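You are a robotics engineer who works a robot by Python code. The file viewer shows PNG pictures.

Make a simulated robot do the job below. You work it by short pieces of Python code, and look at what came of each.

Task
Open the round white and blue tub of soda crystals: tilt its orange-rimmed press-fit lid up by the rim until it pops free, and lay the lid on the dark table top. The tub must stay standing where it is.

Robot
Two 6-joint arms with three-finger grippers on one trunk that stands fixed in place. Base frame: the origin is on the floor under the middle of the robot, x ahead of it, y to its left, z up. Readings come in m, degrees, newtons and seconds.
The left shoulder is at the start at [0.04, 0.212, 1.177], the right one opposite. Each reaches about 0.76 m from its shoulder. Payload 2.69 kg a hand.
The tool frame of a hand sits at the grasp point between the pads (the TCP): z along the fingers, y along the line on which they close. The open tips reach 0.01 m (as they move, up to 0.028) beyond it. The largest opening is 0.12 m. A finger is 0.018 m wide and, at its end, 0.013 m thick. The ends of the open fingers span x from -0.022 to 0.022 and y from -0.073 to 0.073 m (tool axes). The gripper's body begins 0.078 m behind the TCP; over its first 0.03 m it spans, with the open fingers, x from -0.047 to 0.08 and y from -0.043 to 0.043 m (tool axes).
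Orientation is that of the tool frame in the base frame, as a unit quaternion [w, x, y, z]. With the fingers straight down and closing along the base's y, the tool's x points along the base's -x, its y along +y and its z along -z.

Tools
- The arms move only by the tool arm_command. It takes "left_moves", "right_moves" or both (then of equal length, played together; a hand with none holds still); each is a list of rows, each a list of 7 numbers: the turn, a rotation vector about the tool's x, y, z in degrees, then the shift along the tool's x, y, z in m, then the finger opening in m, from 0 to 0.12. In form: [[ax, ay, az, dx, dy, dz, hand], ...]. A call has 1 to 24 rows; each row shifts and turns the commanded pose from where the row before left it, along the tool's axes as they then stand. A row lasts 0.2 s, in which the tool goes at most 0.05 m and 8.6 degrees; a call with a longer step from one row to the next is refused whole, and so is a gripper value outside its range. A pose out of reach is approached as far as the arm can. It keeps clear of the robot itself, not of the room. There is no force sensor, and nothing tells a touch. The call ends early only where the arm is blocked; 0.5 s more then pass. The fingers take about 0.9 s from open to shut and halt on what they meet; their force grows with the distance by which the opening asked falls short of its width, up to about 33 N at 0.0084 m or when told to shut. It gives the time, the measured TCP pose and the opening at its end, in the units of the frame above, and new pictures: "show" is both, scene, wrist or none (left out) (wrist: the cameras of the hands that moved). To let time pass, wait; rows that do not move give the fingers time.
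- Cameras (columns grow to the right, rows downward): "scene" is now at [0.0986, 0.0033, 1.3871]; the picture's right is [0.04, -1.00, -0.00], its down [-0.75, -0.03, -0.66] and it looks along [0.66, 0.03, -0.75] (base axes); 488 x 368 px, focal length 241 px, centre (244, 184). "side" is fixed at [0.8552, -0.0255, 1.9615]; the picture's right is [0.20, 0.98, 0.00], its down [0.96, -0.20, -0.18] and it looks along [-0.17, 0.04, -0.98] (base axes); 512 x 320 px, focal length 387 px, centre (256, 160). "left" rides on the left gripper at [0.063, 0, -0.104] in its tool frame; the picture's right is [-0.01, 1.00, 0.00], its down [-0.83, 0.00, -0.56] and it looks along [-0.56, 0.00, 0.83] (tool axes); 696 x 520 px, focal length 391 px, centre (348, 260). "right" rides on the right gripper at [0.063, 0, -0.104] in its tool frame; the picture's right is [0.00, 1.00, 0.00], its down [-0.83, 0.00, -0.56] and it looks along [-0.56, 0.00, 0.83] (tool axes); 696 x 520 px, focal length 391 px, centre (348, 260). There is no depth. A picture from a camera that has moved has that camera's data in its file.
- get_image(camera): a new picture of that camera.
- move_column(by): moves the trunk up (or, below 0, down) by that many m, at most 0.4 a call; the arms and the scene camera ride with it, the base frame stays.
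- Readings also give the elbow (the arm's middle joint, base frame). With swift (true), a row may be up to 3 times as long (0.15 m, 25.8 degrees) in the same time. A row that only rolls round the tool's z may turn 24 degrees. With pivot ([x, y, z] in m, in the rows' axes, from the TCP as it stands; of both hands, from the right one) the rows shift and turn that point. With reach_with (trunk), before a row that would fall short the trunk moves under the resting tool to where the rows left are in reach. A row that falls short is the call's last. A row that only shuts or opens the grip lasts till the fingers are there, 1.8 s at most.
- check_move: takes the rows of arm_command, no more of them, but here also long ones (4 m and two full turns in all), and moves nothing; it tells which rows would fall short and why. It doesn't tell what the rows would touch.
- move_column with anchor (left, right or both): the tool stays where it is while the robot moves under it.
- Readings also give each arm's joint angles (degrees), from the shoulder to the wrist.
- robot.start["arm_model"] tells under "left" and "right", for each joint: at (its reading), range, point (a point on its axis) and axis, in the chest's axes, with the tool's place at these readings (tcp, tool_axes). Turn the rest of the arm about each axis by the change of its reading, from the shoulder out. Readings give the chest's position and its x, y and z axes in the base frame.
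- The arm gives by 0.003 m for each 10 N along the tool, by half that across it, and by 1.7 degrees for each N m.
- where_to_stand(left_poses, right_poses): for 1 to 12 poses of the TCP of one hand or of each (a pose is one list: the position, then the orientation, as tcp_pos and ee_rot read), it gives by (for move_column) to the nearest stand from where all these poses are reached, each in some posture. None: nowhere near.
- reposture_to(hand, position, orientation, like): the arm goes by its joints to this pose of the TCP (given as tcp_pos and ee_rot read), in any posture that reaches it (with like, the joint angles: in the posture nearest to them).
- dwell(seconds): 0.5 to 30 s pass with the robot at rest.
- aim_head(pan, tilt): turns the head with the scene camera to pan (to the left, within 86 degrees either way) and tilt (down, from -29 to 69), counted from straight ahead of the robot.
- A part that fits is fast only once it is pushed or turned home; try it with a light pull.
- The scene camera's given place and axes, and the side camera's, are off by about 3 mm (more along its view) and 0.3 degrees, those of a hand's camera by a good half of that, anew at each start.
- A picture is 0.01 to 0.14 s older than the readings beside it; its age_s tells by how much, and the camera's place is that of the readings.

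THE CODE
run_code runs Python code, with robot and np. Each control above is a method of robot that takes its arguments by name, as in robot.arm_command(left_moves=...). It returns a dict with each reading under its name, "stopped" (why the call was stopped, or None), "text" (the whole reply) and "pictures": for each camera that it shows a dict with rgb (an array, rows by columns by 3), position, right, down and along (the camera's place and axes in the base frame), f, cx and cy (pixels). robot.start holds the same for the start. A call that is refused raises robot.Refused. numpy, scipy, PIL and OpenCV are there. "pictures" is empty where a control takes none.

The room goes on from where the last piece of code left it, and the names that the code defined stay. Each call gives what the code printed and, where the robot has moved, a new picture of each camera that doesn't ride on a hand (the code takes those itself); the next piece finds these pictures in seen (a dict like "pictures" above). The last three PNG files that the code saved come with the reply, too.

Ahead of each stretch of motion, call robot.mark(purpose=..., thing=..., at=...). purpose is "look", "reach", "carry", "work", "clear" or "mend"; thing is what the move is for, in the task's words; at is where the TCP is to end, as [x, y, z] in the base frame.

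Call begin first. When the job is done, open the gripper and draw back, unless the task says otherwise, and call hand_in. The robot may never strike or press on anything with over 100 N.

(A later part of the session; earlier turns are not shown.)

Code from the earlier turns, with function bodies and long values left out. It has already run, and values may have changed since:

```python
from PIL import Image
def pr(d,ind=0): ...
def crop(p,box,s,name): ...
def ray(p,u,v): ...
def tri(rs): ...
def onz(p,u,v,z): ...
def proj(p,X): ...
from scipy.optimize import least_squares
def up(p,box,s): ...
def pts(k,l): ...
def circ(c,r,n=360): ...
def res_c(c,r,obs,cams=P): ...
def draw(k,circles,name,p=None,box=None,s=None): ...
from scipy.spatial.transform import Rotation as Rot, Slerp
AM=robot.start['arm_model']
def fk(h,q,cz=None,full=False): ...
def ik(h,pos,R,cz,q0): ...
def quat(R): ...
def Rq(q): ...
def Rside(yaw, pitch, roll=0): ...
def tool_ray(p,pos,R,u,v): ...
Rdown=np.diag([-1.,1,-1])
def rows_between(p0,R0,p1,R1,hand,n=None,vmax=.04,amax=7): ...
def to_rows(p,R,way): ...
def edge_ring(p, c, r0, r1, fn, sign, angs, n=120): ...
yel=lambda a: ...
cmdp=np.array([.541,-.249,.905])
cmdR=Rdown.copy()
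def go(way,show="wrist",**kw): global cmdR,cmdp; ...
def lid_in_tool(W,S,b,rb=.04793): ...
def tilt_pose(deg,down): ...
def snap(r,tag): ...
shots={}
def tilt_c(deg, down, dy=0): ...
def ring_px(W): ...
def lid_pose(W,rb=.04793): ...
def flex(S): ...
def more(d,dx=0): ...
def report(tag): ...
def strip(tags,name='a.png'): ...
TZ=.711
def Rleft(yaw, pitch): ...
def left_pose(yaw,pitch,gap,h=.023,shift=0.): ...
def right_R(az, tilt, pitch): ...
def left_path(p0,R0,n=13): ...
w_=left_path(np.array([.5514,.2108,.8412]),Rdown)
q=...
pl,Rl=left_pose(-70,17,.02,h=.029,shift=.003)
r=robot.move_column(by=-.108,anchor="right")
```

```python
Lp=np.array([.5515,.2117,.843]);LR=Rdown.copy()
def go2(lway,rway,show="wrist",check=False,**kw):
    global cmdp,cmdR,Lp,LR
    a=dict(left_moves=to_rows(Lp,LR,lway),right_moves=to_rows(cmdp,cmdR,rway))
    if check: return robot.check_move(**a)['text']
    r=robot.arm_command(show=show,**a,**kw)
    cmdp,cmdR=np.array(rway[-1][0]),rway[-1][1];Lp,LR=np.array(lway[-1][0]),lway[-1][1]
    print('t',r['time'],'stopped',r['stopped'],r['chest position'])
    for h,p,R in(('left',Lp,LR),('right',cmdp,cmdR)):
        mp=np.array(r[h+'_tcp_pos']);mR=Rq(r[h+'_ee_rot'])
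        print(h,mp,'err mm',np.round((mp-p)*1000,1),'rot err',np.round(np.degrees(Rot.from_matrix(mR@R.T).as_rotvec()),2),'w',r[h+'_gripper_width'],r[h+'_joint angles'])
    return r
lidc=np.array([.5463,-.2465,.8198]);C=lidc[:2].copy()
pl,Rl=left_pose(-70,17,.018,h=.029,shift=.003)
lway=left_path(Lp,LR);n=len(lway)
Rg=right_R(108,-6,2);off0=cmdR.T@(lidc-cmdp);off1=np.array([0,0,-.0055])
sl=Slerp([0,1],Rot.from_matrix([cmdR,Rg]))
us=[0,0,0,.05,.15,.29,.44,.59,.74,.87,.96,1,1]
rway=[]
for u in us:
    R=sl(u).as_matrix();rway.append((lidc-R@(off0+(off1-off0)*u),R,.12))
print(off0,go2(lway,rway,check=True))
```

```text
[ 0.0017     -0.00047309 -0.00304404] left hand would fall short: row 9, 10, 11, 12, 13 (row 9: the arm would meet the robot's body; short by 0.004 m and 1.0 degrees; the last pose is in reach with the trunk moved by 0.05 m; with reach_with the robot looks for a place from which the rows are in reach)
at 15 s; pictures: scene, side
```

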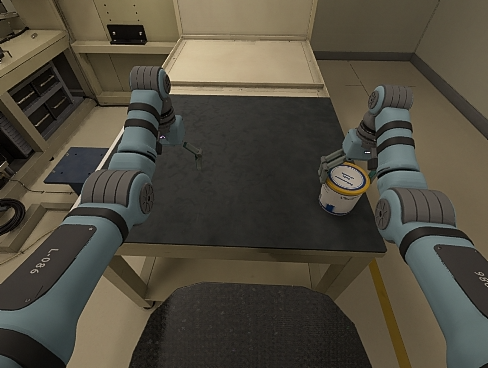

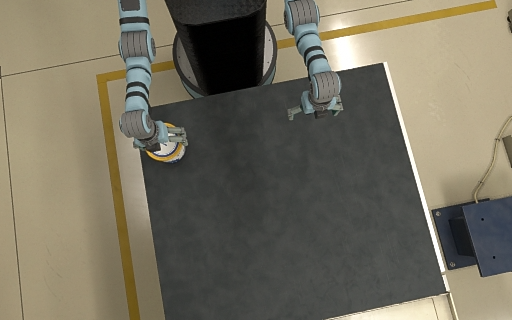

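```python
CZ=1.0728
def chk_q(q):
    q0=np.array([68.2,0,0,46.1,0,-114.3,0]);way=[]
    for t in np.linspace(0,1,9)[1:]:
        p,R=fk('left',q0+(np.array(q)-q0)*t,CZ);way.append((p,R,0.))
    return robot.check_move(left_moves=to_rows(Lp,LR,way))['text']
for j1 in [35,40,45,50,55]:
    for j2 in [-14,-16,-18,-20,-21.5,-22.6]:
        t=chk_q([j1,j2,0,35,60,-52,-5])
        print(j1,j2,t[:130])
        if 'short' in t: break
```

```text
35 -14 every row is in reach
35 -16 left hand would fall short: row 8 (row 8: the arm would meet the robot's body; short by 0.006 m and 3.0 degrees; no clear posture 
40 -14 every row is in reach
40 -16 every row is in reach
40 -18 left hand would fall short: row 8 (row 8: the arm would meet the robot's body; short by 0.009 m and 4.0 degrees; no clear posture 
45 -14 every row is in reach
45 -16 every row is in reach
45 -18 every row is in reach
45 -20 left hand would fall short: row 8 (row 8: the arm would meet the robot's body; short by 0.014 m and 6.0 degrees; no clear posture 
50 -14 every row is in reach
50 -16 every row is in reach
50 -18 every row is in reach
50 -20 left hand would fall short: row 8 (row 8: the arm would meet the robot's body; short by 0.005 m and 2.0 degrees; no clear posture 
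55 -14 every row is in reach
55 -16 every row is in reach
55 -18 every row is in reach
55 -20 every row is in reach
55 -21.5 left hand would fall short: row 8 (row 8: the arm would meet the robot's body; short by 0.01 m and 3.0 degrees; no clear posture r
at 15 s; pictures: scene, side
```

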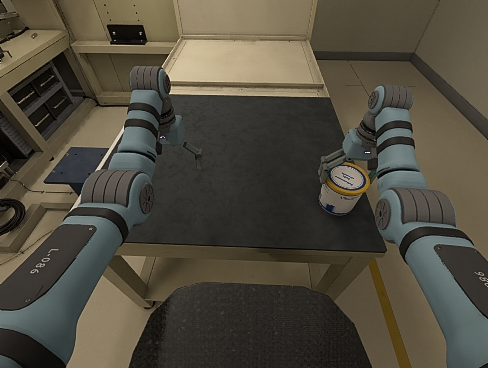

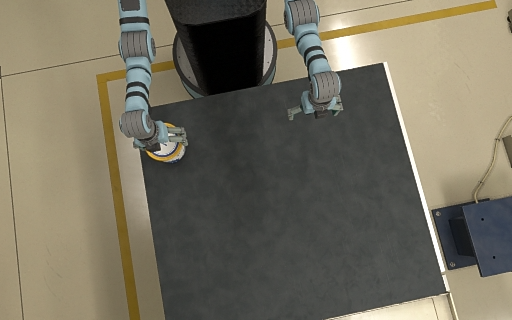

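```python
bd={}
for j1 in [42,48,52,56,60,65]:
    lo,hi=-23.,-15.
    for _ in range(5):
        m=(lo+hi)/2
        if 'short' in chk_q([j1,m,0,28,60,-52,-5]): lo=m
        else: hi=m
    bd[j1]=hi
print(bd)
J1=[35]+list(bd);J2=[-15]+list(bd.values())
def j2min(j1): return np.interp(j1,J1,J2)
from scipy.optimize import minimize
def best_left(cz,h,j4min=18,pmin=15):
    def unpack(x): return np.array([x[0],x[1],0,x[2],x[3],x[4],x[5]])
    def tipinfo(x):
        p,R=fk('left',unpack(x),cz);tip=p+R[:,2]*.028;u=R[:2,2]/np.linalg.norm(R[:2,2]);l=np.array([u[1],-u[0]])
        d=C-tip[:2];return d@u-.0498,d@l,tip[2]-TZ,R,u
    cons=[dict(type='eq',fun=lambda x:(tipinfo(x)[2]-h)*100),dict(type='eq',fun=lambda x:tipinfo(x)[3][2,0]*10),
          dict(type='ineq',fun=lambda x:(.006-abs(tipinfo(x)[1]))*100),dict(type='ineq',fun=lambda x:x[1]-j2min(x[0])-.2),
          dict(type='ineq',fun=lambda x:(-tipinfo(x)[3][2,2]-np.sin(np.radians(pmin)))*10)]
    s=minimize(lambda x:tipinfo(x)[0]*1000,[50,-19,22,70,-50,-10],constraints=cons,bounds=[(30,90),(-23,0),(j4min,60),(0,160),(-110,0),(-90,90)],method='SLSQP',options=dict(maxiter=300))
    g,lat,hh,R,u=tipinfo(s.x)
    return np.round(s.x,1),round(g*1000,1),round(lat*1000,1),round(np.degrees(np.arctan2(u[1],u[0])),1),round(np.degrees(np.arcsin(-R[2,2])),1)
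for cz in [1.073,1.05,1.03,1.01,.99]:
    for h,pm in [(.024,15),(.034,10)]: print(cz,h,best_left(cz,h,pmin=pm))
    for pitch in [4,5,6]:
        o=[]
        for tl,dz in [(-6,0),(2,.008),(8,.014),(6,.035)]:
            q,e,ea=ik('right',np.r_[C,.8135+dz],right_R(98,tl,pitch),cz,[60,5,0,40,0,-100,0]);o.append((round(q[3]),round(float(q[5]),1),round(float(e)*1000,1)))
        print('     right pitch',pitch,o)
```

```text
{42: -17.5, 48: -19.0, 52: -20.0, 56: -20.75, 60: -21.5, 65: -22.5}
1.073 0.024 (array([ 51.4, -19.7,  18. ,  65.4, -52. ,  -7.9]), np.float64(6.6), np.float64(6.0), np.float64(-75.0), np.float64(20.4))
1.073 0.034 (array([ 52. , -19.8,  18. ,  66.3, -54.7,  -8.9]), np.float64(3.0), np.float64(-6.0), np.float64(-77.8), np.float64(19.0))
     right pitch 4 [(40, -110.6, 0.0), (35, -110.3, 0.0), (29, -108.7, 0.0), (32, -112.4, 0.0)]
     right pitch 5 [(37, -109.6, 0.0), (31, -108.8, 0.0), (22, -105.9, 0.0), (27, -110.5, 0.0)]
     right pitch 6 [(32, -108.3, 0.0), (25, -106.6, 0.0), (12, -101.1, 0.8), (19, -106.8, 0.0)]
1.05 0.024 (array([ 52.5, -19.9,  18. ,  68.6, -55.5,  -9.8]), np.float64(-1.1), np.float64(-6.0), np.float64(-78.1), np.float64(16.9))
1.05 0.034 (array([ 53.5, -20.1,  18. ,  68.8, -56.2,  -9.2]), np.float64(-4.1), np.float64(-6.0), np.float64(-78.7), np.float64(16.3))
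     right pitch 4 [(41, -113.7, 0.0), (36, -113.3, 0.0), (30, -111.7, 0.0), (32, -114.8, 0.0)]
     right pitch 5 [(38, -112.8, 0.0), (32, -112.0, 0.0), (24, -109.3, 0.0), (27, -112.8, 0.0)]
     right pitch 6 [(34, -111.6, 0.0), (27, -109.9, 0.0), (12, -103.7, 0.4), (18, -108.9, 0.0)]
1.03 0.024 (array([ 54.4, -20.3,  18. ,  69.4, -54.6,  -8.1]), np.float64(-7.0), np.float64(6.0), np.float64(-76.9), np.float64(15.8))
1.03 0.034 (array([ 55.4, -20.4,  18. ,  69.5, -55.3,  -7.4]), np.float64(-9.8), np.float64(6.0), np.float64(-77.5), np.float64(15.3))
     right pitch 4 [(39, -115.0, 1.7), (35, -115.0, 0.6), (30, -113.7, 0.0), (28, -115.0, 1.0)]
     right pitch 5 [(38, -115.0, 0.2), (32, -114.1, 0.0), (23, -111.2, 0.0), (25, -114.0, 0.0)]
     right pitch 6 [(34, -114.0, 0.0), (27, -112.1, 0.0), (12, -105.8, 0.5), (12, -107.7, 0.1)]
1.01 0.024 (array([ 56.5, -20.6,  18. ,  69.3, -56. ,  -6.4]), np.float64(-12.5), np.float64(6.0), np.float64(-78.1), np.float64(15.0))
1.01 0.034 (array([ 57.3, -20.8,  18. ,  69.7, -56.6,  -5.9]), np.float64(-15.1), np.float64(6.0), np.float64(-78.6), np.float64(14.4))
     right pitch 4 [(35, -115.0, 4.1), (31, -115.0, 2.3), (28, -115.0, 0.1), (24, -115.0, 1.2)]
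     right pitch 5 [(33, -115.0, 2.5), (29, -115.0, 0.6), (21, -112.1, 0.0), (21, -113.9, 0.0)]
     right pitch 6 [(32, -115.0, 0.9), (25, -113.5, 0.0), (12, -107.8, 0.9), (12, -109.6, 0.9)]
0.99 0.024 (array([ 58.9, -21.1,  18. ,  68.3, -57.5,  -3.9]), np.float64(-17.5), np.float64(6.0), np.float64(-79.4), np.float64(15.0))
0.99 0.034 (array([ 59.3, -21.2,  18. ,  69.9, -57.8,  -4.3]), np.float64(-20.0), np.float64(6.0), np.float64(-79.7), np.float64(13.5))
     right pitch 4 [(30, -115.0, 5.3), (26, -115.0, 2.8), (24, -115.0, 0.4), (20, -115.0, 0.7)]
     right pitch 5 [(29, -115.0, 3.6), (25, -115.0, 1.1), (12, -109.3, 0.0), (12, -111.0, 0.4)]
     right pitch 6 [(28, -115.0, 1.9), (22, -113.8, 0.0), (12, -109.7, 1.7), (12, -111.4, 2.1)]
at 15 s; pictures: scene, side
```

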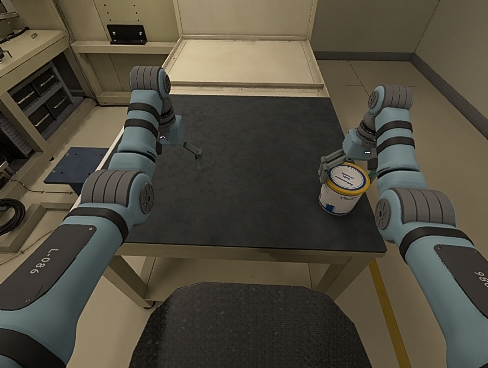

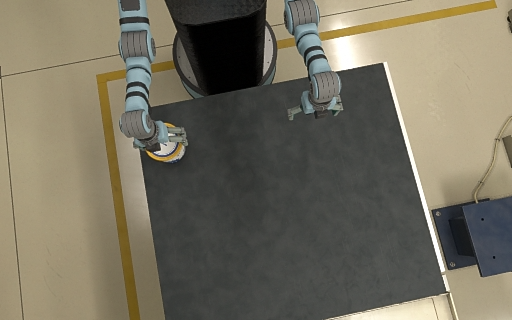

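```python
DZ=.041;up_=np.array([0,0,DZ])
def rpose(tilt,az=102,pitch=5.6,down=0.,t0=-6):
    # grip pose at tilt t0, then turned about the lid's far (single finger) edge
    R0=right_R(az,t0,pitch);p0=lidc-R0@np.array([0,0,-.0055])
    ey=np.array([np.cos(np.radians(az)),np.sin(np.radians(az)),0]);ax=np.array([ey[1],-ey[0],0])
    pv=lidc-ey*.056+[0,0,-.005];Rx=Rot.from_rotvec(ax*np.radians(tilt-t0)).as_matrix()
    return pv+Rx@(p0-pv)-[0,0,down],Rx@R0
for yaw in [-76,-77,-78,-79]:
  for sh in [-.004,.003]:
    o=[]
    for gap in (.04,.02,.008,0,-.003,-.006):
        p,R=left_pose(yaw,16,gap,h=.025,shift=sh);q,e,ea=ik('left',p,R,CZ-DZ,[50,-20,0,35,70,-50,0]);o.append((round(float(q[1]-j2min(q[0])),1),round(float(q[3])),round(float(e)*1000,1)))
    print(yaw,sh,o)
for tl in (-6,-2,2,6,9):
    p,R=rpose(tl);q,e,ea=ik('right',p,R,CZ-DZ,[60,5,0,40,0,-100,0]);print(tl,np.round(q,1),round(e*1000,1))
```

```text
-76 -0.004 [(-2.6, 54, 0.0), (-3.2, 48, 0.0), (-3.4, 43, 0.0), (-3.5, 39, 0.0), (-3.5, 38, 0.0), (-3.5, 36, 0.0)]
-76 0.003 [(-1.2, 51, 0.0), (-1.8, 44, 0.0), (-2.0, 39, 0.0), (-2.1, 34, 0.0), (-2.0, 32, 0.0), (-2.0, 30, 0.0)]
-77 -0.004 [(-1.5, 51, 0.0), (-2.1, 45, 0.0), (-2.4, 40, 0.0), (-2.5, 36, 0.0), (-2.5, 34, 0.0), (-2.4, 32, 0.0)]
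-77 0.003 [(-0.1, 48, 0.0), (-0.8, 40, 0.0), (-1.0, 35, 0.0), (-0.9, 30, 0.0), (-0.9, 27, 0.0), (-0.7, 24, 0.0)]
-78 -0.004 [(-0.4, 49, 0.0), (-1.1, 42, 0.0), (-1.4, 36, 0.0), (-1.4, 32, 0.0), (-1.4, 29, 0.0), (-1.3, 27, 0.0)]
-78 0.003 [(1.0, 45, 0.0), (0.2, 37, 0.0), (0.1, 30, 0.0), (0.4, 23, 0.0), (0.6, 19, 0.0), (1.0, 12, 0.4)]
-79 -0.004 [(0.7, 45, 0.0), (-0.1, 38, 0.0), (-0.3, 32, 0.0), (-0.2, 26, 0.0), (-0.0, 23, 0.0), (0.2, 19, 0.0)]
-79 0.003 [(2.0, 41, 0.0), (1.3, 32, 0.0), (1.5, 23, 0.0), (1.9, 12, 0.8), (1.5, 12, 1.6), (1.2, 12, 2.5)]
-6 [  73.     1.     0.    38.    -7.5 -115.   -15.6] 0.2
-2 [  75.1    2.7    0.    34.4   -2.9 -114.5  -15.6] 0.0
2 [  77.9    4.4    0.    29.1    1.4 -113.   -15.9] 0.0
6 [  82.5    6.     0.    19.6    5.  -109.2  -16.9] 0.0
9 [  86.     7.1    0.    12.     7.4 -105.9  -18. ] 1.2
at 15 s; pictures: none, as the robot has not moved
```

```python
DZ=.036;up_=np.array([0,0,DZ])
def rpose(tilt,dy=0.,down=0.,az=100,pitch=5.,t0=-6):
    R0=right_R(az,t0,pitch);p0=lidc-R0@np.array([0,0,-.0055])
    ey=np.array([np.cos(np.radians(az)),np.sin(np.radians(az)),0])
    pv=lidc-ey*.056+[0,0,-.005];Rx=Rot.from_euler('x',tilt-t0,degrees=True).as_matrix()
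    return pv+Rx@(p0-pv)+ey*dy-[0,0,down],Rx@R0
for tl,dy in ((-6,0),(-2,.003),(2,.006),(6,.008),(10,.008),(14,.008)):
    p,R=rpose(tl,dy);q,e,ea=ik('right',p,R,CZ-DZ,[60,5,0,40,0,-100,0]);print(tl,np.round(q,1),round(e*1000,1))
for yaw,gap in [(-79,.04),(-79,.02),(-78.7,.008),(-78.5,.002),(-78.3,0),(-78.2,-.002)]:
    p,R=left_pose(yaw,16.5,gap,h=.025,shift=.002);q,e,ea=ik('left',p,R,CZ-DZ,[50,-20,0,35,70,-50,0]);print(yaw,gap,np.round(q,1),round(q[1]-j2min(q[0]),1),round(e*1000,1))
pl,Rl=left_pose(-79,16.5,.04,h=.028,shift=.002);pl=pl+up_
qa,_,_=ik('left',Lp,LR,CZ,AM['left']['at']);qb,_,_=ik('left',pl,Rl,CZ,[50,-20,0,35,70,-50,0])
ts=np.cumsum([.5,.85]+[1]*8+[.85,.6,.3]);ts/=ts[-1]
lway=[]
for t in ts:
    p,R=fk('left',qa+(qb-qa)*t,CZ);R=Rot.from_matrix(R).as_matrix();lway.append((p,R,float(max(0,.12*(1-t/.5)))))
lway[-1]=(pl,Rl,0.)
for (p,R,h),row in zip(lway,to_rows(Lp,LR,lway)):
    low=min((p+R@np.array([sx*.022,sy*(h/2+.013),.028]))[2] for sx in(-1,1) for sy in(-1,1))
    print(np.round(p,3),round(low-TZ,3),round(np.linalg.norm(row[:3]),1),round(np.linalg.norm(row[3:6]),3))
pg,Rg=rpose(-6);off0=cmdR.T@(lidc-cmdp);off1=np.array([0,0,-.0055])
sl=Slerp([0,1],Rot.from_matrix([cmdR,Rg]));rway=[]
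for u in us:
    R=sl(u).as_matrix();rway.append((lidc-R@(off0+(off1-off0)*u),R,.12))
l2=[(pl,Rl,0.)]+[(left_pose(y,16.5,g,h=.025,shift=.002)[0]+up_,left_pose(y,16.5,g)[1],0.) for y,g in [(-79,.02),(-78.7,.008),(-78.5,.002),(-78.3,0)]]
r2=[(pg+up_,Rg,.1)]*5
l3=[l2[-1]]*4;r3=[(rpose(t,d)[0]+up_,rpose(t,d)[1],.1) for t,d in((-2,.003),(2,.006),(6,.008),(11,.008))]
print(go2(lway,rway,check=True));print(go2(lway+l2+l3,rway+r2+r3,check=True))
```

```text
-6 [  71.9    1.1    0.    39.4   -7.1 -114.9  -13.6] 0.0
-2 [  73.     2.6    0.    38.1   -2.4 -115.   -13.3] 1.0
2 [  74.     4.     0.    36.8    2.3 -115.   -13. ] 1.7
6 [  74.7    5.6    0.    35.6    7.  -115.   -12.9] 1.8
10 [  75.3    7.4    0.    34.7   11.6 -115.   -13.1] 1.3
14 [  75.7    9.2    0.    33.8   16.2 -115.   -13.3] 0.3
-79 0.04 [ 43.9 -16.1   0.   40.1  62.5 -66.4   2.1] 1.9 0.0
-79 0.02 [ 48.3 -17.8   0.   30.8  64.3 -62.2  -1.9] 1.3 0.0
-78.7 0.008 [ 51.6 -18.8   0.   23.7  66.5 -59.   -5.3] 1.1 0.0
-78.5 0.002 [ 54.4 -19.2   0.   17.7  68.9 -56.8  -8.6] 1.2 0.0
-78.3 0 [ 54.9 -19.5   0.   16.7  69.4 -56.2  -9.1] 1.1 0.0
-78.2 -0.002 [ 57.1 -19.6   0.   12.   71.7 -54.9 -11.9] 1.4 0.1
[0.554 0.195 0.833] 0.09 3.4 0.02
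[0.558 0.165 0.816] 0.069 5.8 0.034
[0.559 0.128 0.8  ] 0.049 6.8 0.04
[0.558 0.092 0.787] 0.035 6.8 0.039
[0.555 0.055 0.778] 0.027 6.9 0.038
[0.551 0.02  0.771] 0.026 7.0 0.036
[ 0.546 -0.013  0.768] 0.025 7.1 0.034
[ 0.541 -0.044  0.768] 0.026 7.2 0.031
[ 0.536 -0.072  0.771] 0.03 7.3 0.029
[ 0.531 -0.097  0.774] 0.037 7.5 0.025
[ 0.528 -0.115  0.778] 0.044 6.5 0.019
[ 0.527 -0.126  0.781] 0.049 4.7 0.012
[ 0.526 -0.132  0.783] 0.052 2.3 0.005
every row is in reach
every row is in reach
at 15 s; pictures: scene, side
```

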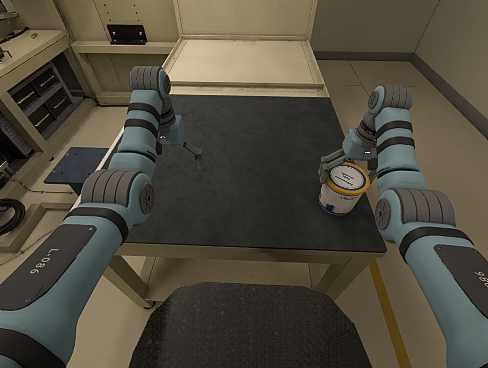

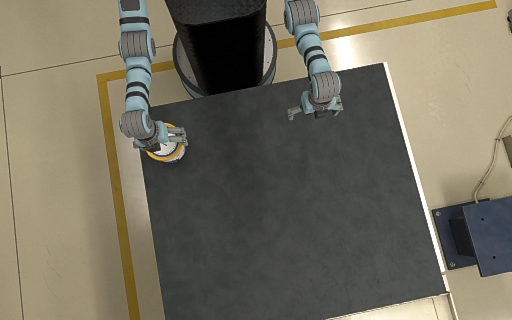

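```python
lway=[(np.r_[p[:2],pl[2]+(Lp[2]-pl[2])*(1-t)**3.5],R,h) for (p,R,h),t in zip(lway,ts)]
PITCH=5.8
pg,Rg=rpose(-6,pitch=PITCH)
sl=Slerp([0,1],Rot.from_matrix([cmdR,Rg]));rway=[]
for u in us:
    R=sl(u).as_matrix();rway.append((lidc-R@(off0+(off1-off0)*u),R,.12))
for tl,dy in ((-6,0),(-2,.003),(2,.006),(6,.008),(10,.008),(14,.008)):
    p,R=rpose(tl,dy,pitch=PITCH);q,e,ea=ik('right',p,R,CZ-DZ,[60,5,0,40,0,-100,0]);print(tl,np.round(q,1),round(e*1000,1))
t=go2(lway,rway,check=True);print(t)
if 'short' not in t:
    robot.mark(purpose="mend",thing="lid: grip its rim anew, and bring the left hand to steady the tub",at=[float(v) for v in pg])
    r=go2(lway,rway);snap(r,11);report(11)
    Image.fromarray(r['pictures']['left']['rgb']).save('l.png')
```

```text
-6 [  73.1    1.     0.    36.6   -7.3 -114.1  -13.4] 0.0
-2 [  73.6    2.5    0.    36.8   -2.6 -114.9  -13.3] 0.0
2 [  74.4    3.9    0.    35.7    2.  -115.   -13.1] 0.5
6 [  75.2    5.5    0.    34.6    6.6 -115.   -13. ] 0.7
10 [  75.8    7.3    0.    33.6   11.3 -115.   -13.2] 0.1
14 [  77.     9.1    0.    31.1   15.6 -114.3  -13.8] 0.0
every row is in reach
t 18.4 stopped None [-0.0008, -0.0006, 1.0731]
left [ 0.5276 -0.1306  0.7814] err mm [ 1.6  1.  -1.6] rot err [ 0.1  -0.17 -0.12] w 0.0 [44.1, -15.9, 0.0, 40.2, 62.6, -66.6, 2.1]
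right [ 0.5463 -0.2483  0.8155] err mm [ 0.4 -1.1  1.1] rot err [-0.05 -0.09  0.09] w 0.12 [70.1, 1.0, 0.0, 34.6, -7.1, -109.1, -12.8]
11 [-0.2  0.8 -4.4] [-6.23 -5.76] 0.04 base [ 0.5467 -0.247   0.8197] normal deg [-0.03 -0.16] (array([ 2. , -0.3,  0.5]), array([ 0.02, -0.05, -0.01]), array([ 0.5443, -0.248 ,  0.815 ])) [[1.0, 0.0, -0.0002], [0.0, 1.0, 0.0002], [0.0002, -0.0002, 1.0]]
at 18 s; pictures: scene, side, a.png, b.png, l.png
```

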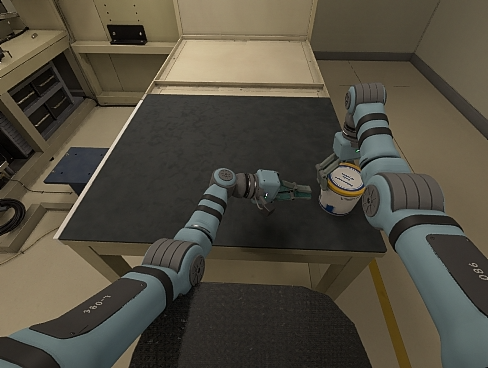

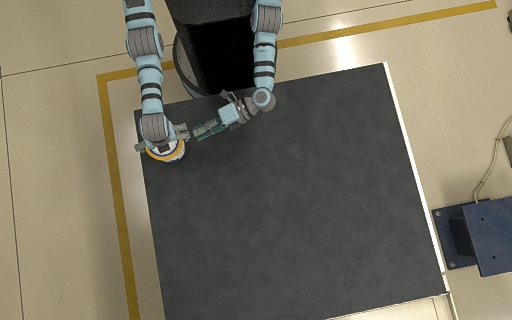

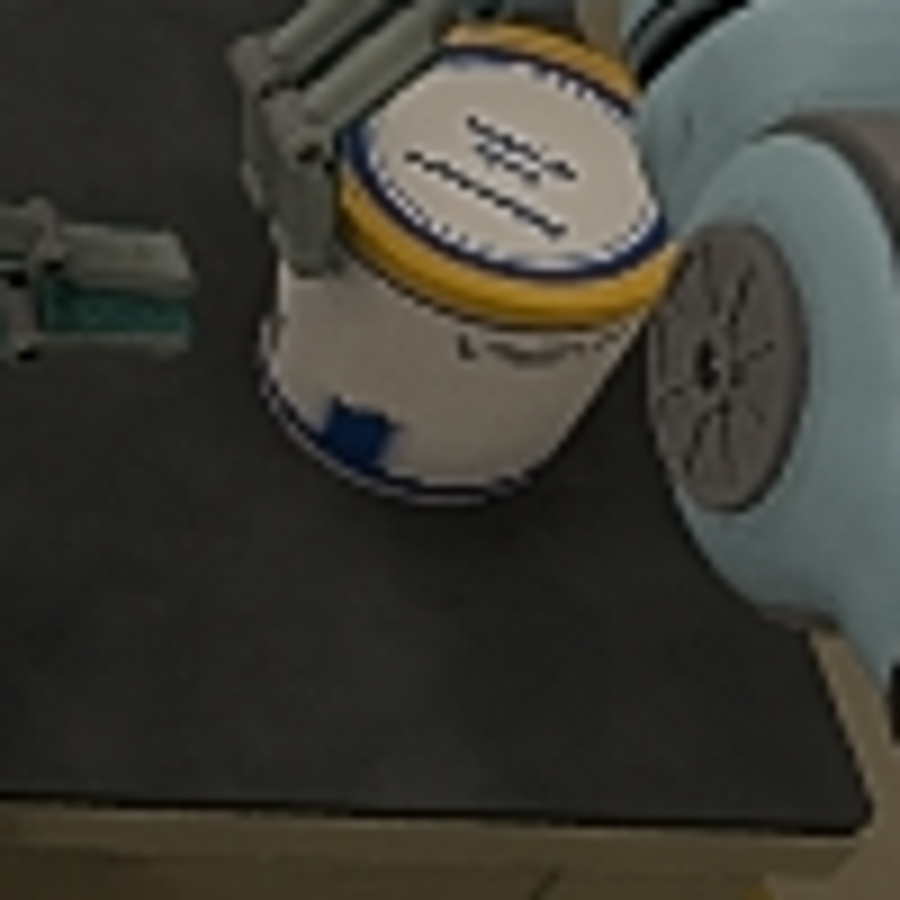

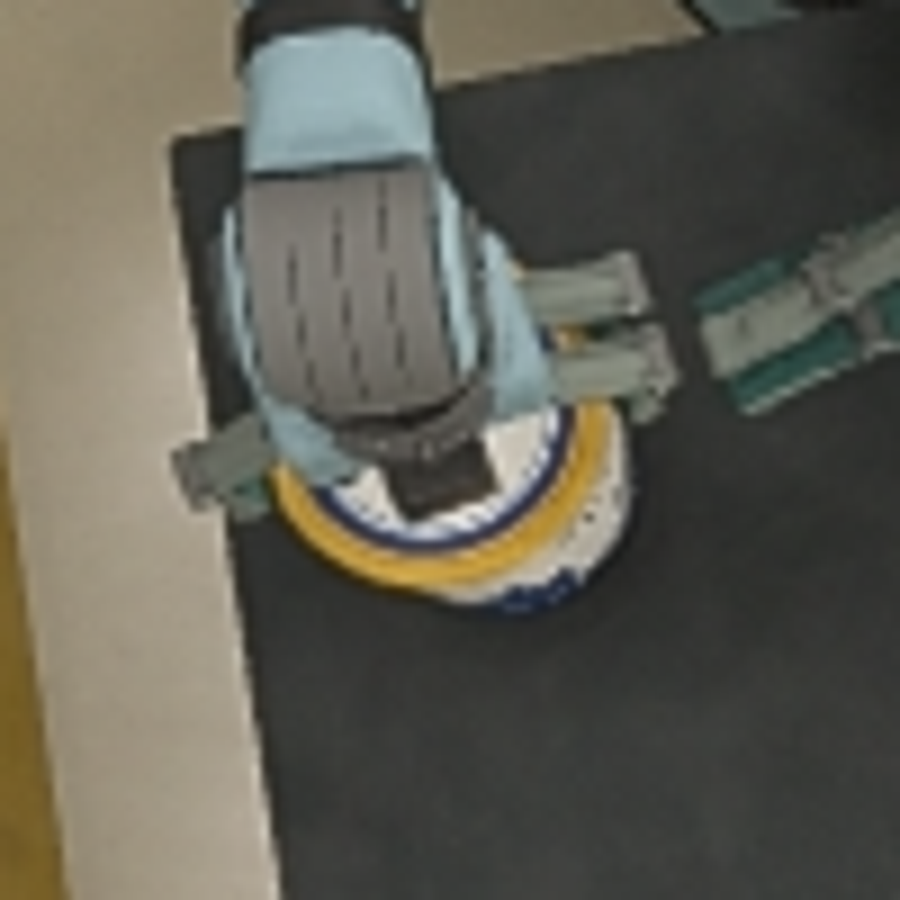

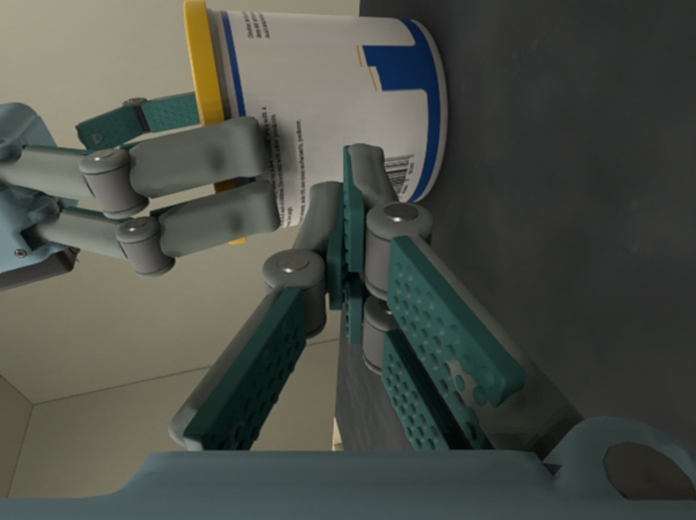

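```python
L11=r['pictures']['left']
fp=np.array([(412,19),(428,30),(441,58),(448,100),(448,140),(441,172),(428,196),(415,207)],float)
ff=least_squares(lambda x:res_c(np.r_[x[0],x[1],x[2]],.0486,{'l':fp},{'l':L11}),[.5467,-.247,.711]);print(ff.x,np.round(ff.fun*1000,1))
box=(150,0,470,260)
draw(None,[([.5467,-.2468,.711],.0486,'red'),([.5467,-.2468,.811],.0575,'cyan'),([.5467,-.2468,.8205],.0575,'lime')],'l.png',p=L11,box=box,s=4)
```

```text
[ 0.54182079 -0.23917962  0.71472633] [-0.1 -0.1  0.  -0.1  0.6 -0.1 -0.9  0.6]
at 18 s; pictures: l.png
```

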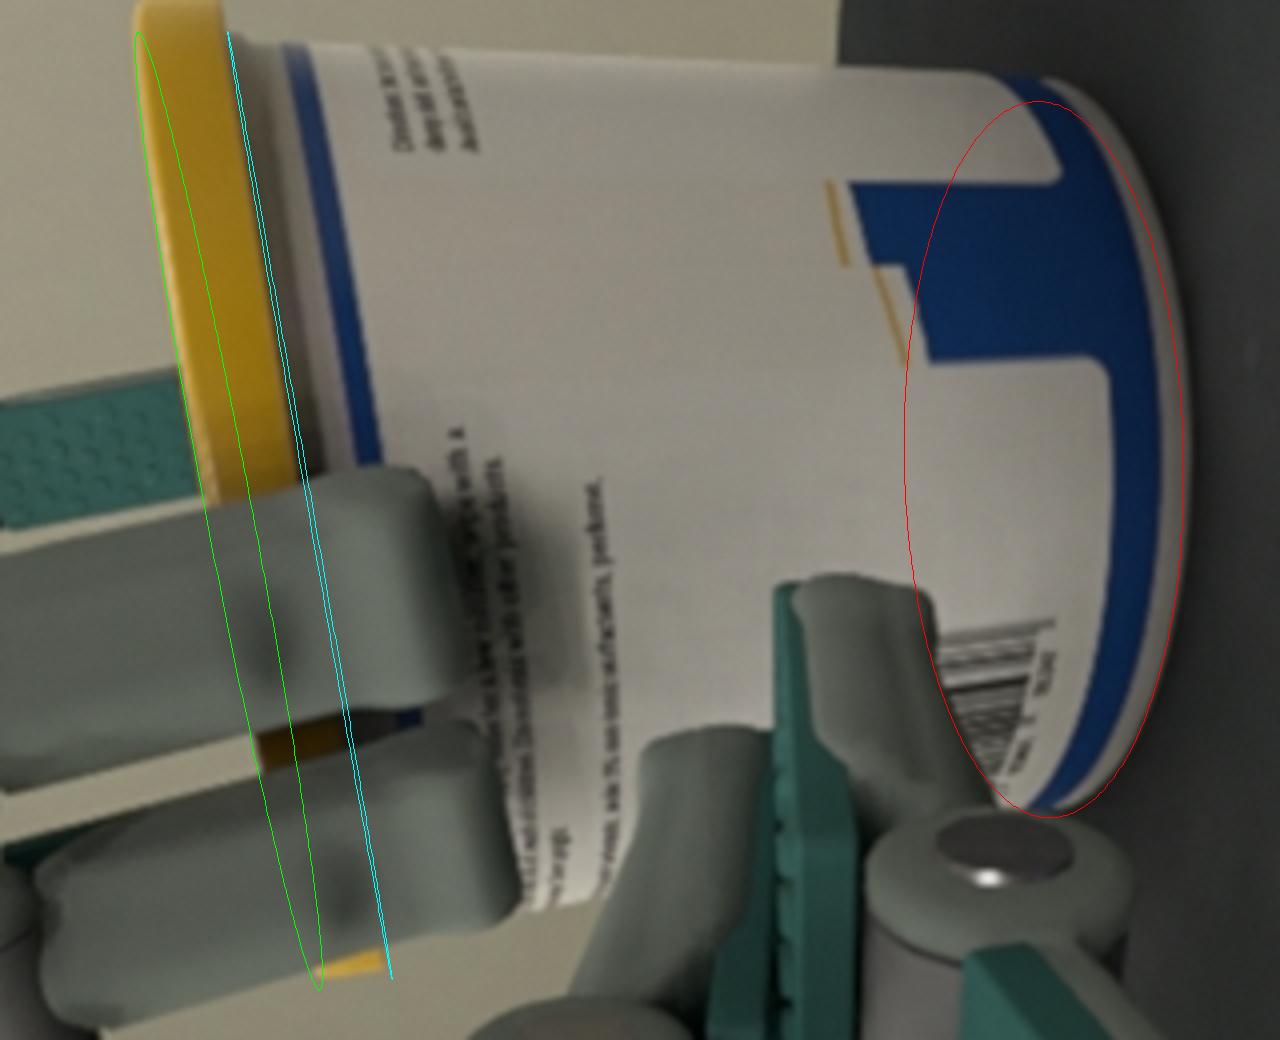

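```python
robot.mark(purpose="reach",thing="orange-rimmed lid: grip its rim",at=[float(v) for v in pg])
r=go([(cmdp.copy(),cmdR.copy(),.10)],show="none")
robot.mark(purpose="reach",thing="tub: steady its foot with the left fingertips",at=[float(v) for v in left_pose(-78.5,16.5,.002,h=.025,shift=.002)[0]])
r=robot.move_column(by=-.036,anchor="right");print(r['text'])
def both(r,tag):
    r['pictures']={k:robot.get_image(camera=k)['pictures'][k] for k in('right','left')}
    sc=robot.get_image(camera='scene')['pictures']['scene'];sd=robot.get_image(camera='side')['pictures']['side']
    shots[tag]=(r,r['pictures']['right'],sc,sd,r['pictures']['left'])
    Image.fromarray(r['pictures']['right']['rgb']).save('r.png');Image.fromarray(r['pictures']['left']['rgb']).save('l.png')
    report(tag)
both(r,12)
```

```text
t 18.9 stopped None pos [ 0.5456 -0.2476  0.815 ] err mm [-0.3 -0.4  0.6] rot err (base) [ 0.07 -0.08  0.08] w 0.1171 [70.3, 1.1, 0.0, 34.2, -7.0, -109.0, -12.8] [-0.0004, 0.0004, 1.073]
time: 20.1
left_tcp_pos: [0.527, -0.1306, 0.7463]
left_ee_rot: [0.059, -0.075, 0.798, -0.595]
left_gripper_width: 0.0
left_joint angles: [43.9, -16.0, 0.0, 41.2, 62.2, -66.9, 2.9]
left_elbow: [0.2522, 0.1314, 0.8484]
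right_tcp_pos: [0.5457, -0.2478, 0.815]
right_ee_rot: [-0.045, -0.085, 0.994, -0.056]
right_gripper_width: 0.1171
right_joint angles: [73.8, 1.0, 0.0, 35.9, -7.3, -114.0, -13.5]
right_elbow: [0.3292, -0.2162, 0.9837]
trunk travel left (down, up): [-0.16, 0.337]
chest position: [0.0015, 0.0004, 1.0345]
chest axes: [[1.0, -0.0001, -0.0002], [0.0001, 1.0, 0.0001], [0.0002, -0.0001, 1.0]]
head pan, tilt: [2.6, 48.4]
12 [ 0.   0.5 -3.6] [-6.09 -5.77] 0.04 base [ 0.5459 -0.2469  0.8185] normal deg [-0.06 -0.14] (array([-1.4, -1.2, -0.5]), array([ 0.04,  0.02, -0.04]), array([ 0.5471, -0.2466,  0.8155])) [[1.0, -0.0001, -0.0002], [0.0001, 1.0, 0.0001], [0.0002, -0.0001, 1.0]]
at 20 s; pictures: scene, side, r.png, l.png
```

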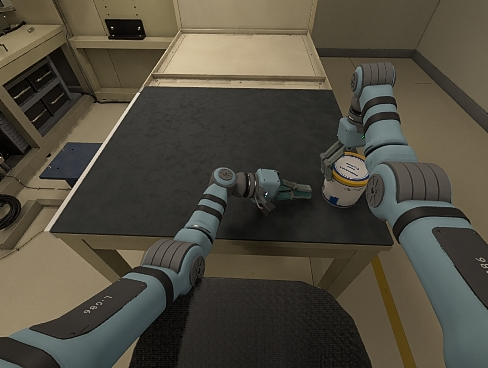

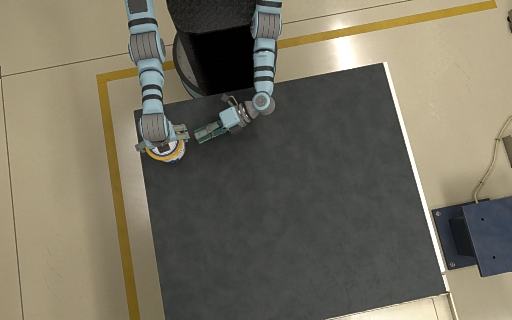

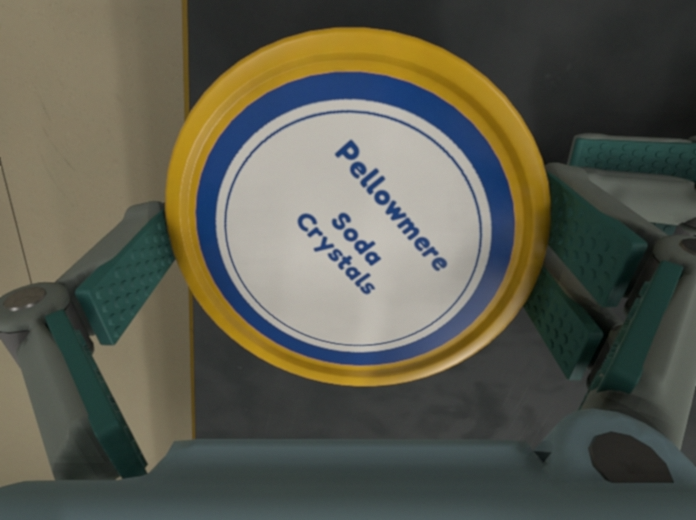

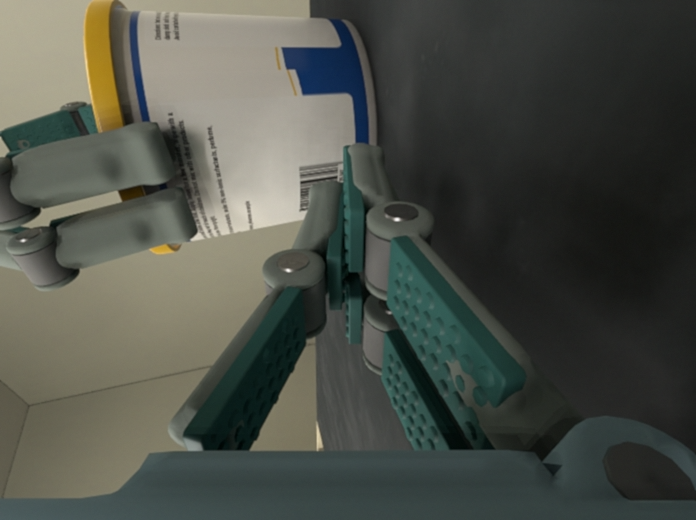

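```python
Lp=pl-up_;CZ=1.0358
def gol(way,show="wrist"):
    global Lp,LR
    r=robot.arm_command(left_moves=to_rows(Lp,LR,way),show=show);Lp,LR=np.array(way[-1][0]),way[-1][1]
    mp=np.array(r['left_tcp_pos']);mR=Rq(r['left_ee_rot'])
    print('t',r['time'],r['stopped'],mp,'err mm',np.round((mp-Lp)*1000,1),np.round(np.degrees(Rot.from_matrix(mR@LR.T).as_rotvec()),2),r['left_joint angles'],r['chest position']);return r
lw=[left_pose(y,16.5,g,h=h,shift=.002)+(0.,) for y,g,h in [(-79,.029,.027),(-78.9,.016,.0255),(-78.6,.006,.025),(-78.3,.001,.025),(-78.2,-.001,.025)]]
t=robot.check_move(left_moves=to_rows(Lp,LR,lw))['text'];print(t)
if 'short' not in t:
    r=gol(lw,show="none");both(r,13)
```

```text
every row is in reach
t 21.4 None [ 0.5321 -0.1703  0.743 ] err mm [-0.7  1.7 -1. ] [ 0.04 -0.23 -0.02] [53.9, -19.5, 0.0, 19.2, 68.2, -56.7, -7.7] [0.0015, 0.0004, 1.0345]
13 [ 0.   0.5 -3.6] [-6.13 -5.75] 0.04 base [ 0.5459 -0.2469  0.8185] normal deg [-0.03 -0.18] (array([-1.5, -1.2, -0.5]), array([ 0.04,  0.02, -0.04]), array([ 0.5472, -0.2466,  0.8155])) [[1.0, 0.0, -0.0002], [0.0, 1.0, 0.0001], [0.0002, -0.0001, 1.0]]
at 21 s; pictures: scene, side, r.png, l.png
```

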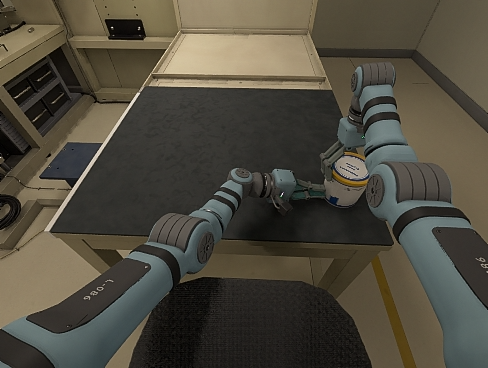

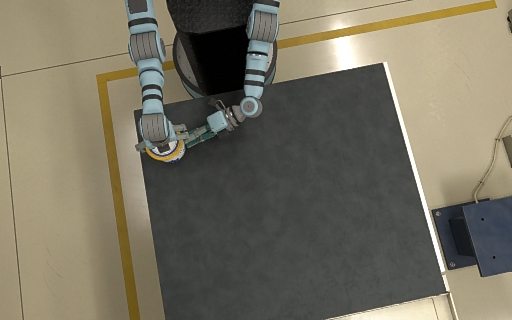

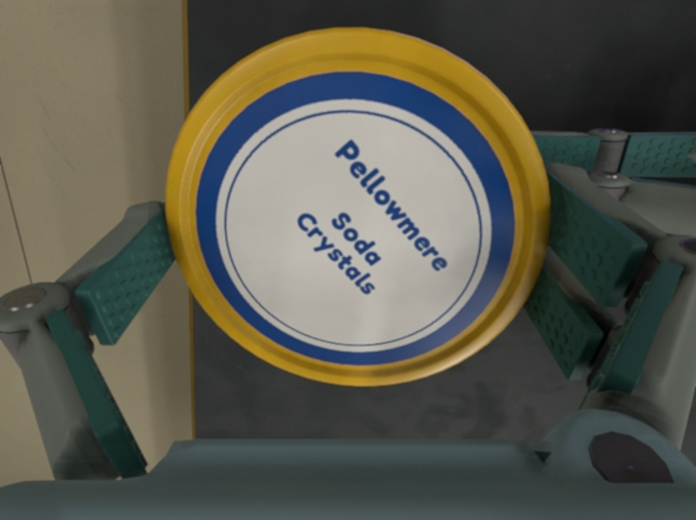

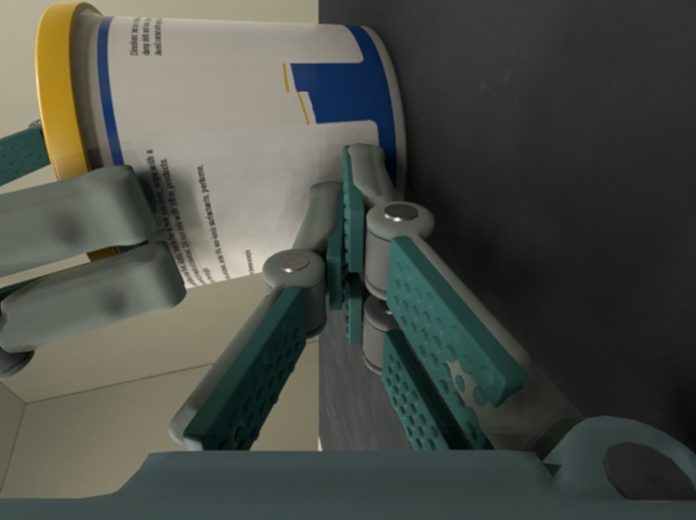

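```python
way=[rpose(-6+10*u,dy=.006*u,down=.0015*min(1,2*u),pitch=PITCH)+(.10,) for u in (.1,.25,.4,.55,.7,.85,1)]
t=robot.check_move(right_moves=to_rows(cmdp,cmdR,way))['text'];print(t)
if 'short' not in t:
    robot.mark(purpose="work",thing="orange-rimmed lid: tilt it up by the rim until it pops",at=[float(v) for v in way[-1][0]])
    r=go(way,show="none");both(r,14)
    print('left err',np.round((np.array(r['left_tcp_pos'])-Lp)*1000,1),np.round(np.degrees(Rot.from_matrix(Rq(r['left_ee_rot'])@LR.T).as_rotvec()),2))
```

```text
every row is in reach
t 23.3 stopped None pos [ 0.5451 -0.247   0.8211] err mm [ 0.3 -5.  -1.2] rot err (base) [-2.35 -0.11 -0.37] w 0.1171 [74.9, 4.3, 0.0, 35.3, 1.8, -114.8, -13.2] [0.0013, 0.0003, 1.0345]
14 [-0.1  0.6  0.4] [-1.85 -5.62] 0.04 base [ 0.545  -0.2464  0.8207] normal deg [-0.69 -3.52] (array([-1.3, -1. , -0.9]), array([-0.09,  0.04, -0.06]), array([ 0.5464, -0.246 ,  0.822 ])) [[1.0, 0.0001, 0.0], [-0.0001, 1.0, 0.0002], [0.0, -0.0002, 1.0]]
left err [ 0.1  4.3 -1.1] [-0.12 -0.24 -0.02]
at 23 s; pictures: scene, side, r.png, l.png
```

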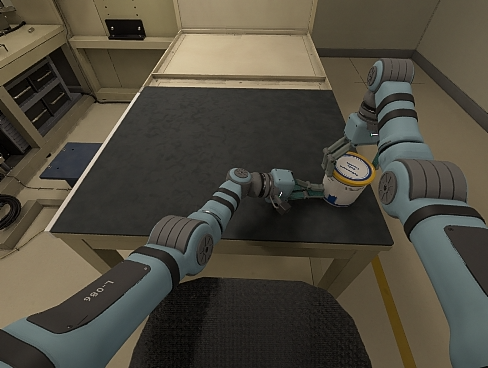

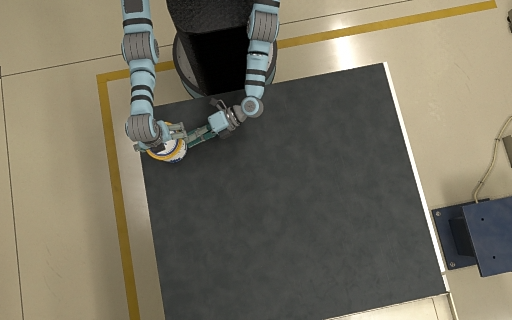

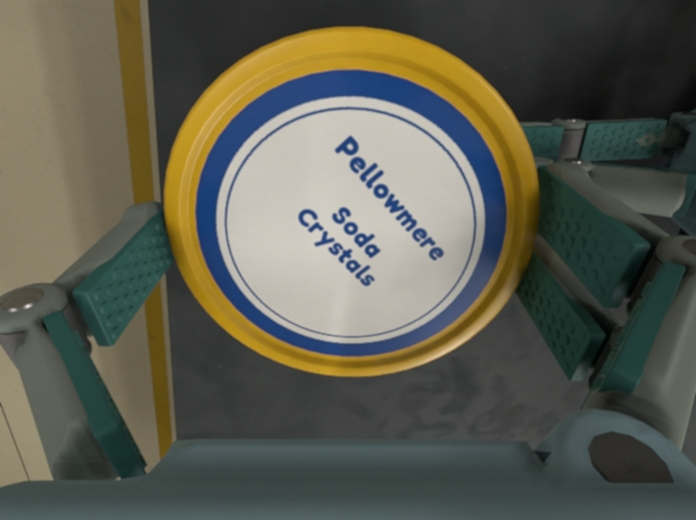

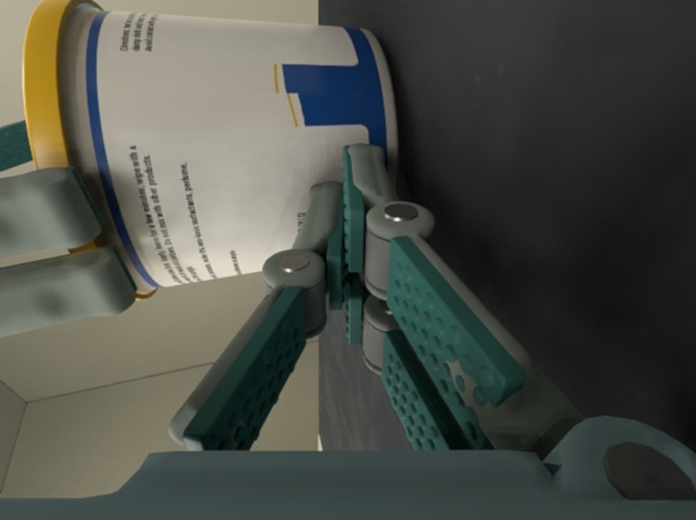

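```python
ims=[up(shots[t][4],(0,0,230,330),3) for t in (13,14)]
Image.fromarray(np.clip(np.hstack(ims)*1.3,0,255).astype(np.uint8)).save('a.png')
```

```text
at 23 s; pictures: a.png
```

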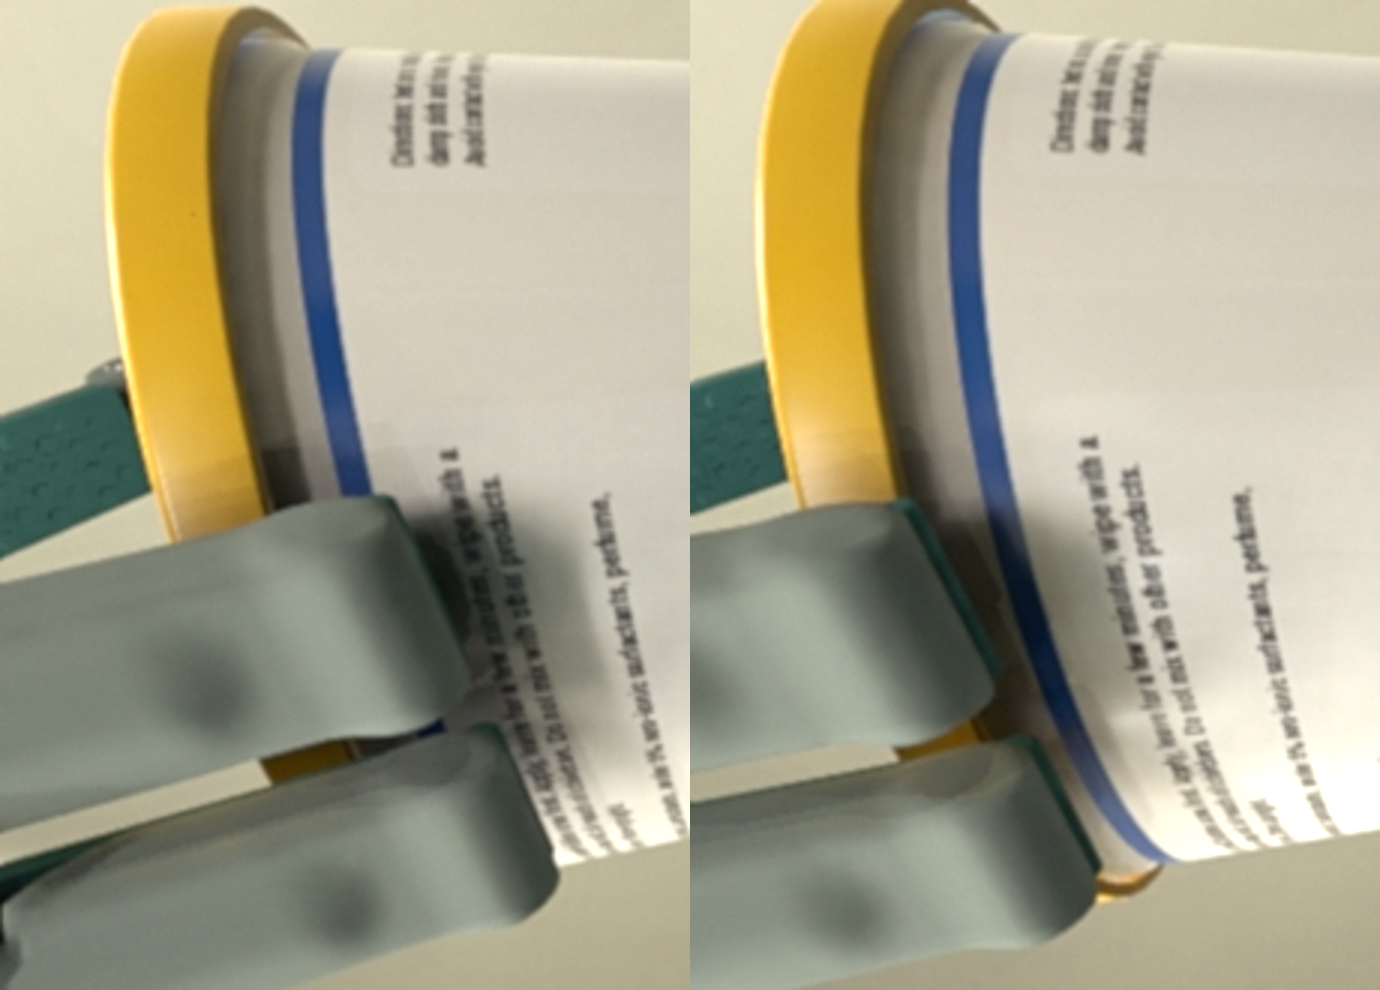

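```python
S,W=shots[14][:2];c_,a_,_=lid_pose(W);Rm=Rq(S['right_ee_rot'])
nrm=Rm@Rot.from_rotvec(np.radians([a_[0],a_[1],0])).apply([0,0,-1.])
Rfix=Rot.align_vectors([[0,0,1.]],[nrm])[0].as_matrix()
RK0=Rfix@Rm;lidc=np.array([.546,-.2472,.8196]);pK0=lidc-RK0@c_+[0,0,.0003]
qK0,e,_=ik('right',pK0,RK0,CZ,[70,2,0,35,-2,-113,-13]);print('K0',pK0,np.round(qK0,1),e)
C=np.array([.547,-.2485])
def side_pose(back,yaw=10,pitch=7,z=.76):
    R=Rside(yaw,pitch,0);u=np.array([np.cos(np.radians(yaw)),np.sin(np.radians(yaw))])
    return np.r_[C-u*back,z+back*np.tan(np.radians(pitch))*0],R
for b in (.002,.05,.085,.11):
    p,R=side_pose(b);q,e,ea=ik('right',p,R,CZ,[10,10,0,100,50,-40,130]);print(b,np.round(q,1),round(e*1000,1),np.round(fk('right',q,CZ,True)[2][3],3))
def pinch_pose(gap,yaw=-77,pitch=2,z=.8157):
    R=Rleft(yaw,pitch);u=np.array([np.cos(np.radians(yaw)),np.sin(np.radians(yaw))])
    tip=np.r_[C-u*(.0535+gap),z];return tip-R[:,2]*.028,R
for yaw in (-74,-76,-78,-80):
    o=[]
    for gap,z,pt in((.03,.8157,2),(0,.8157,2),(-.004,.8157,2),(-.004,.835,8),(0,.86,14)):
        p,R=pinch_pose(gap,yaw,pt,z);q,e,ea=ik('left',p,R,CZ,[50,-20,0,35,70,-50,0]);o.append((round(float(q[1]-j2min(q[0])),1),round(float(q[3])),round(float(e)*1000,1)))
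    print(yaw,o)
```

```text
K0 [ 0.54607236 -0.24773186  0.82037083] [  75.4    2.9    0.    33.4   -2.5 -113.9  -13.2] 1.1269754708163793e-12
0.002 [  4.5  15.5   0.   99.4  36.  -21.9 160.4] 0.0 [ 0.091 -0.29   0.757]
0.05 [ -5.1  20.3   0.  109.1  30.4 -20.  170.4] 0.0 [ 0.044 -0.313  0.76 ]
0.085 [-12.3  24.7   0.  112.8  32.2 -14.6 172. ] 3.3 [ 0.011 -0.334  0.77 ]
0.11 [-17.6  27.9   0.  114.6  34.4  -9.4 172. ] 6.2 [-0.011 -0.349  0.781]
-74 [(-4.2, 61, 0.0), (-5.5, 52, 0.0), (-5.6, 51, 0.0), (-5.9, 58, 3.4), (-4.8, 62, 9.3)]
-76 [(-2.4, 57, 0.0), (-3.3, 47, 0.0), (-3.4, 46, 0.0), (-5.2, 56, 0.0), (-4.5, 60, 4.9)]
-78 [(-0.2, 51, 0.0), (-1.4, 41, 0.0), (-1.5, 39, 0.0), (-3.4, 51, 0.0), (-4.2, 59, 0.6)]
-80 [(1.8, 45, 0.0), (0.7, 32, 0.0), (0.6, 30, 0.0), (-1.6, 45, 0.0), (-2.6, 54, 0.0)]
at 23 s; pictures: none, as the robot has not moved
```

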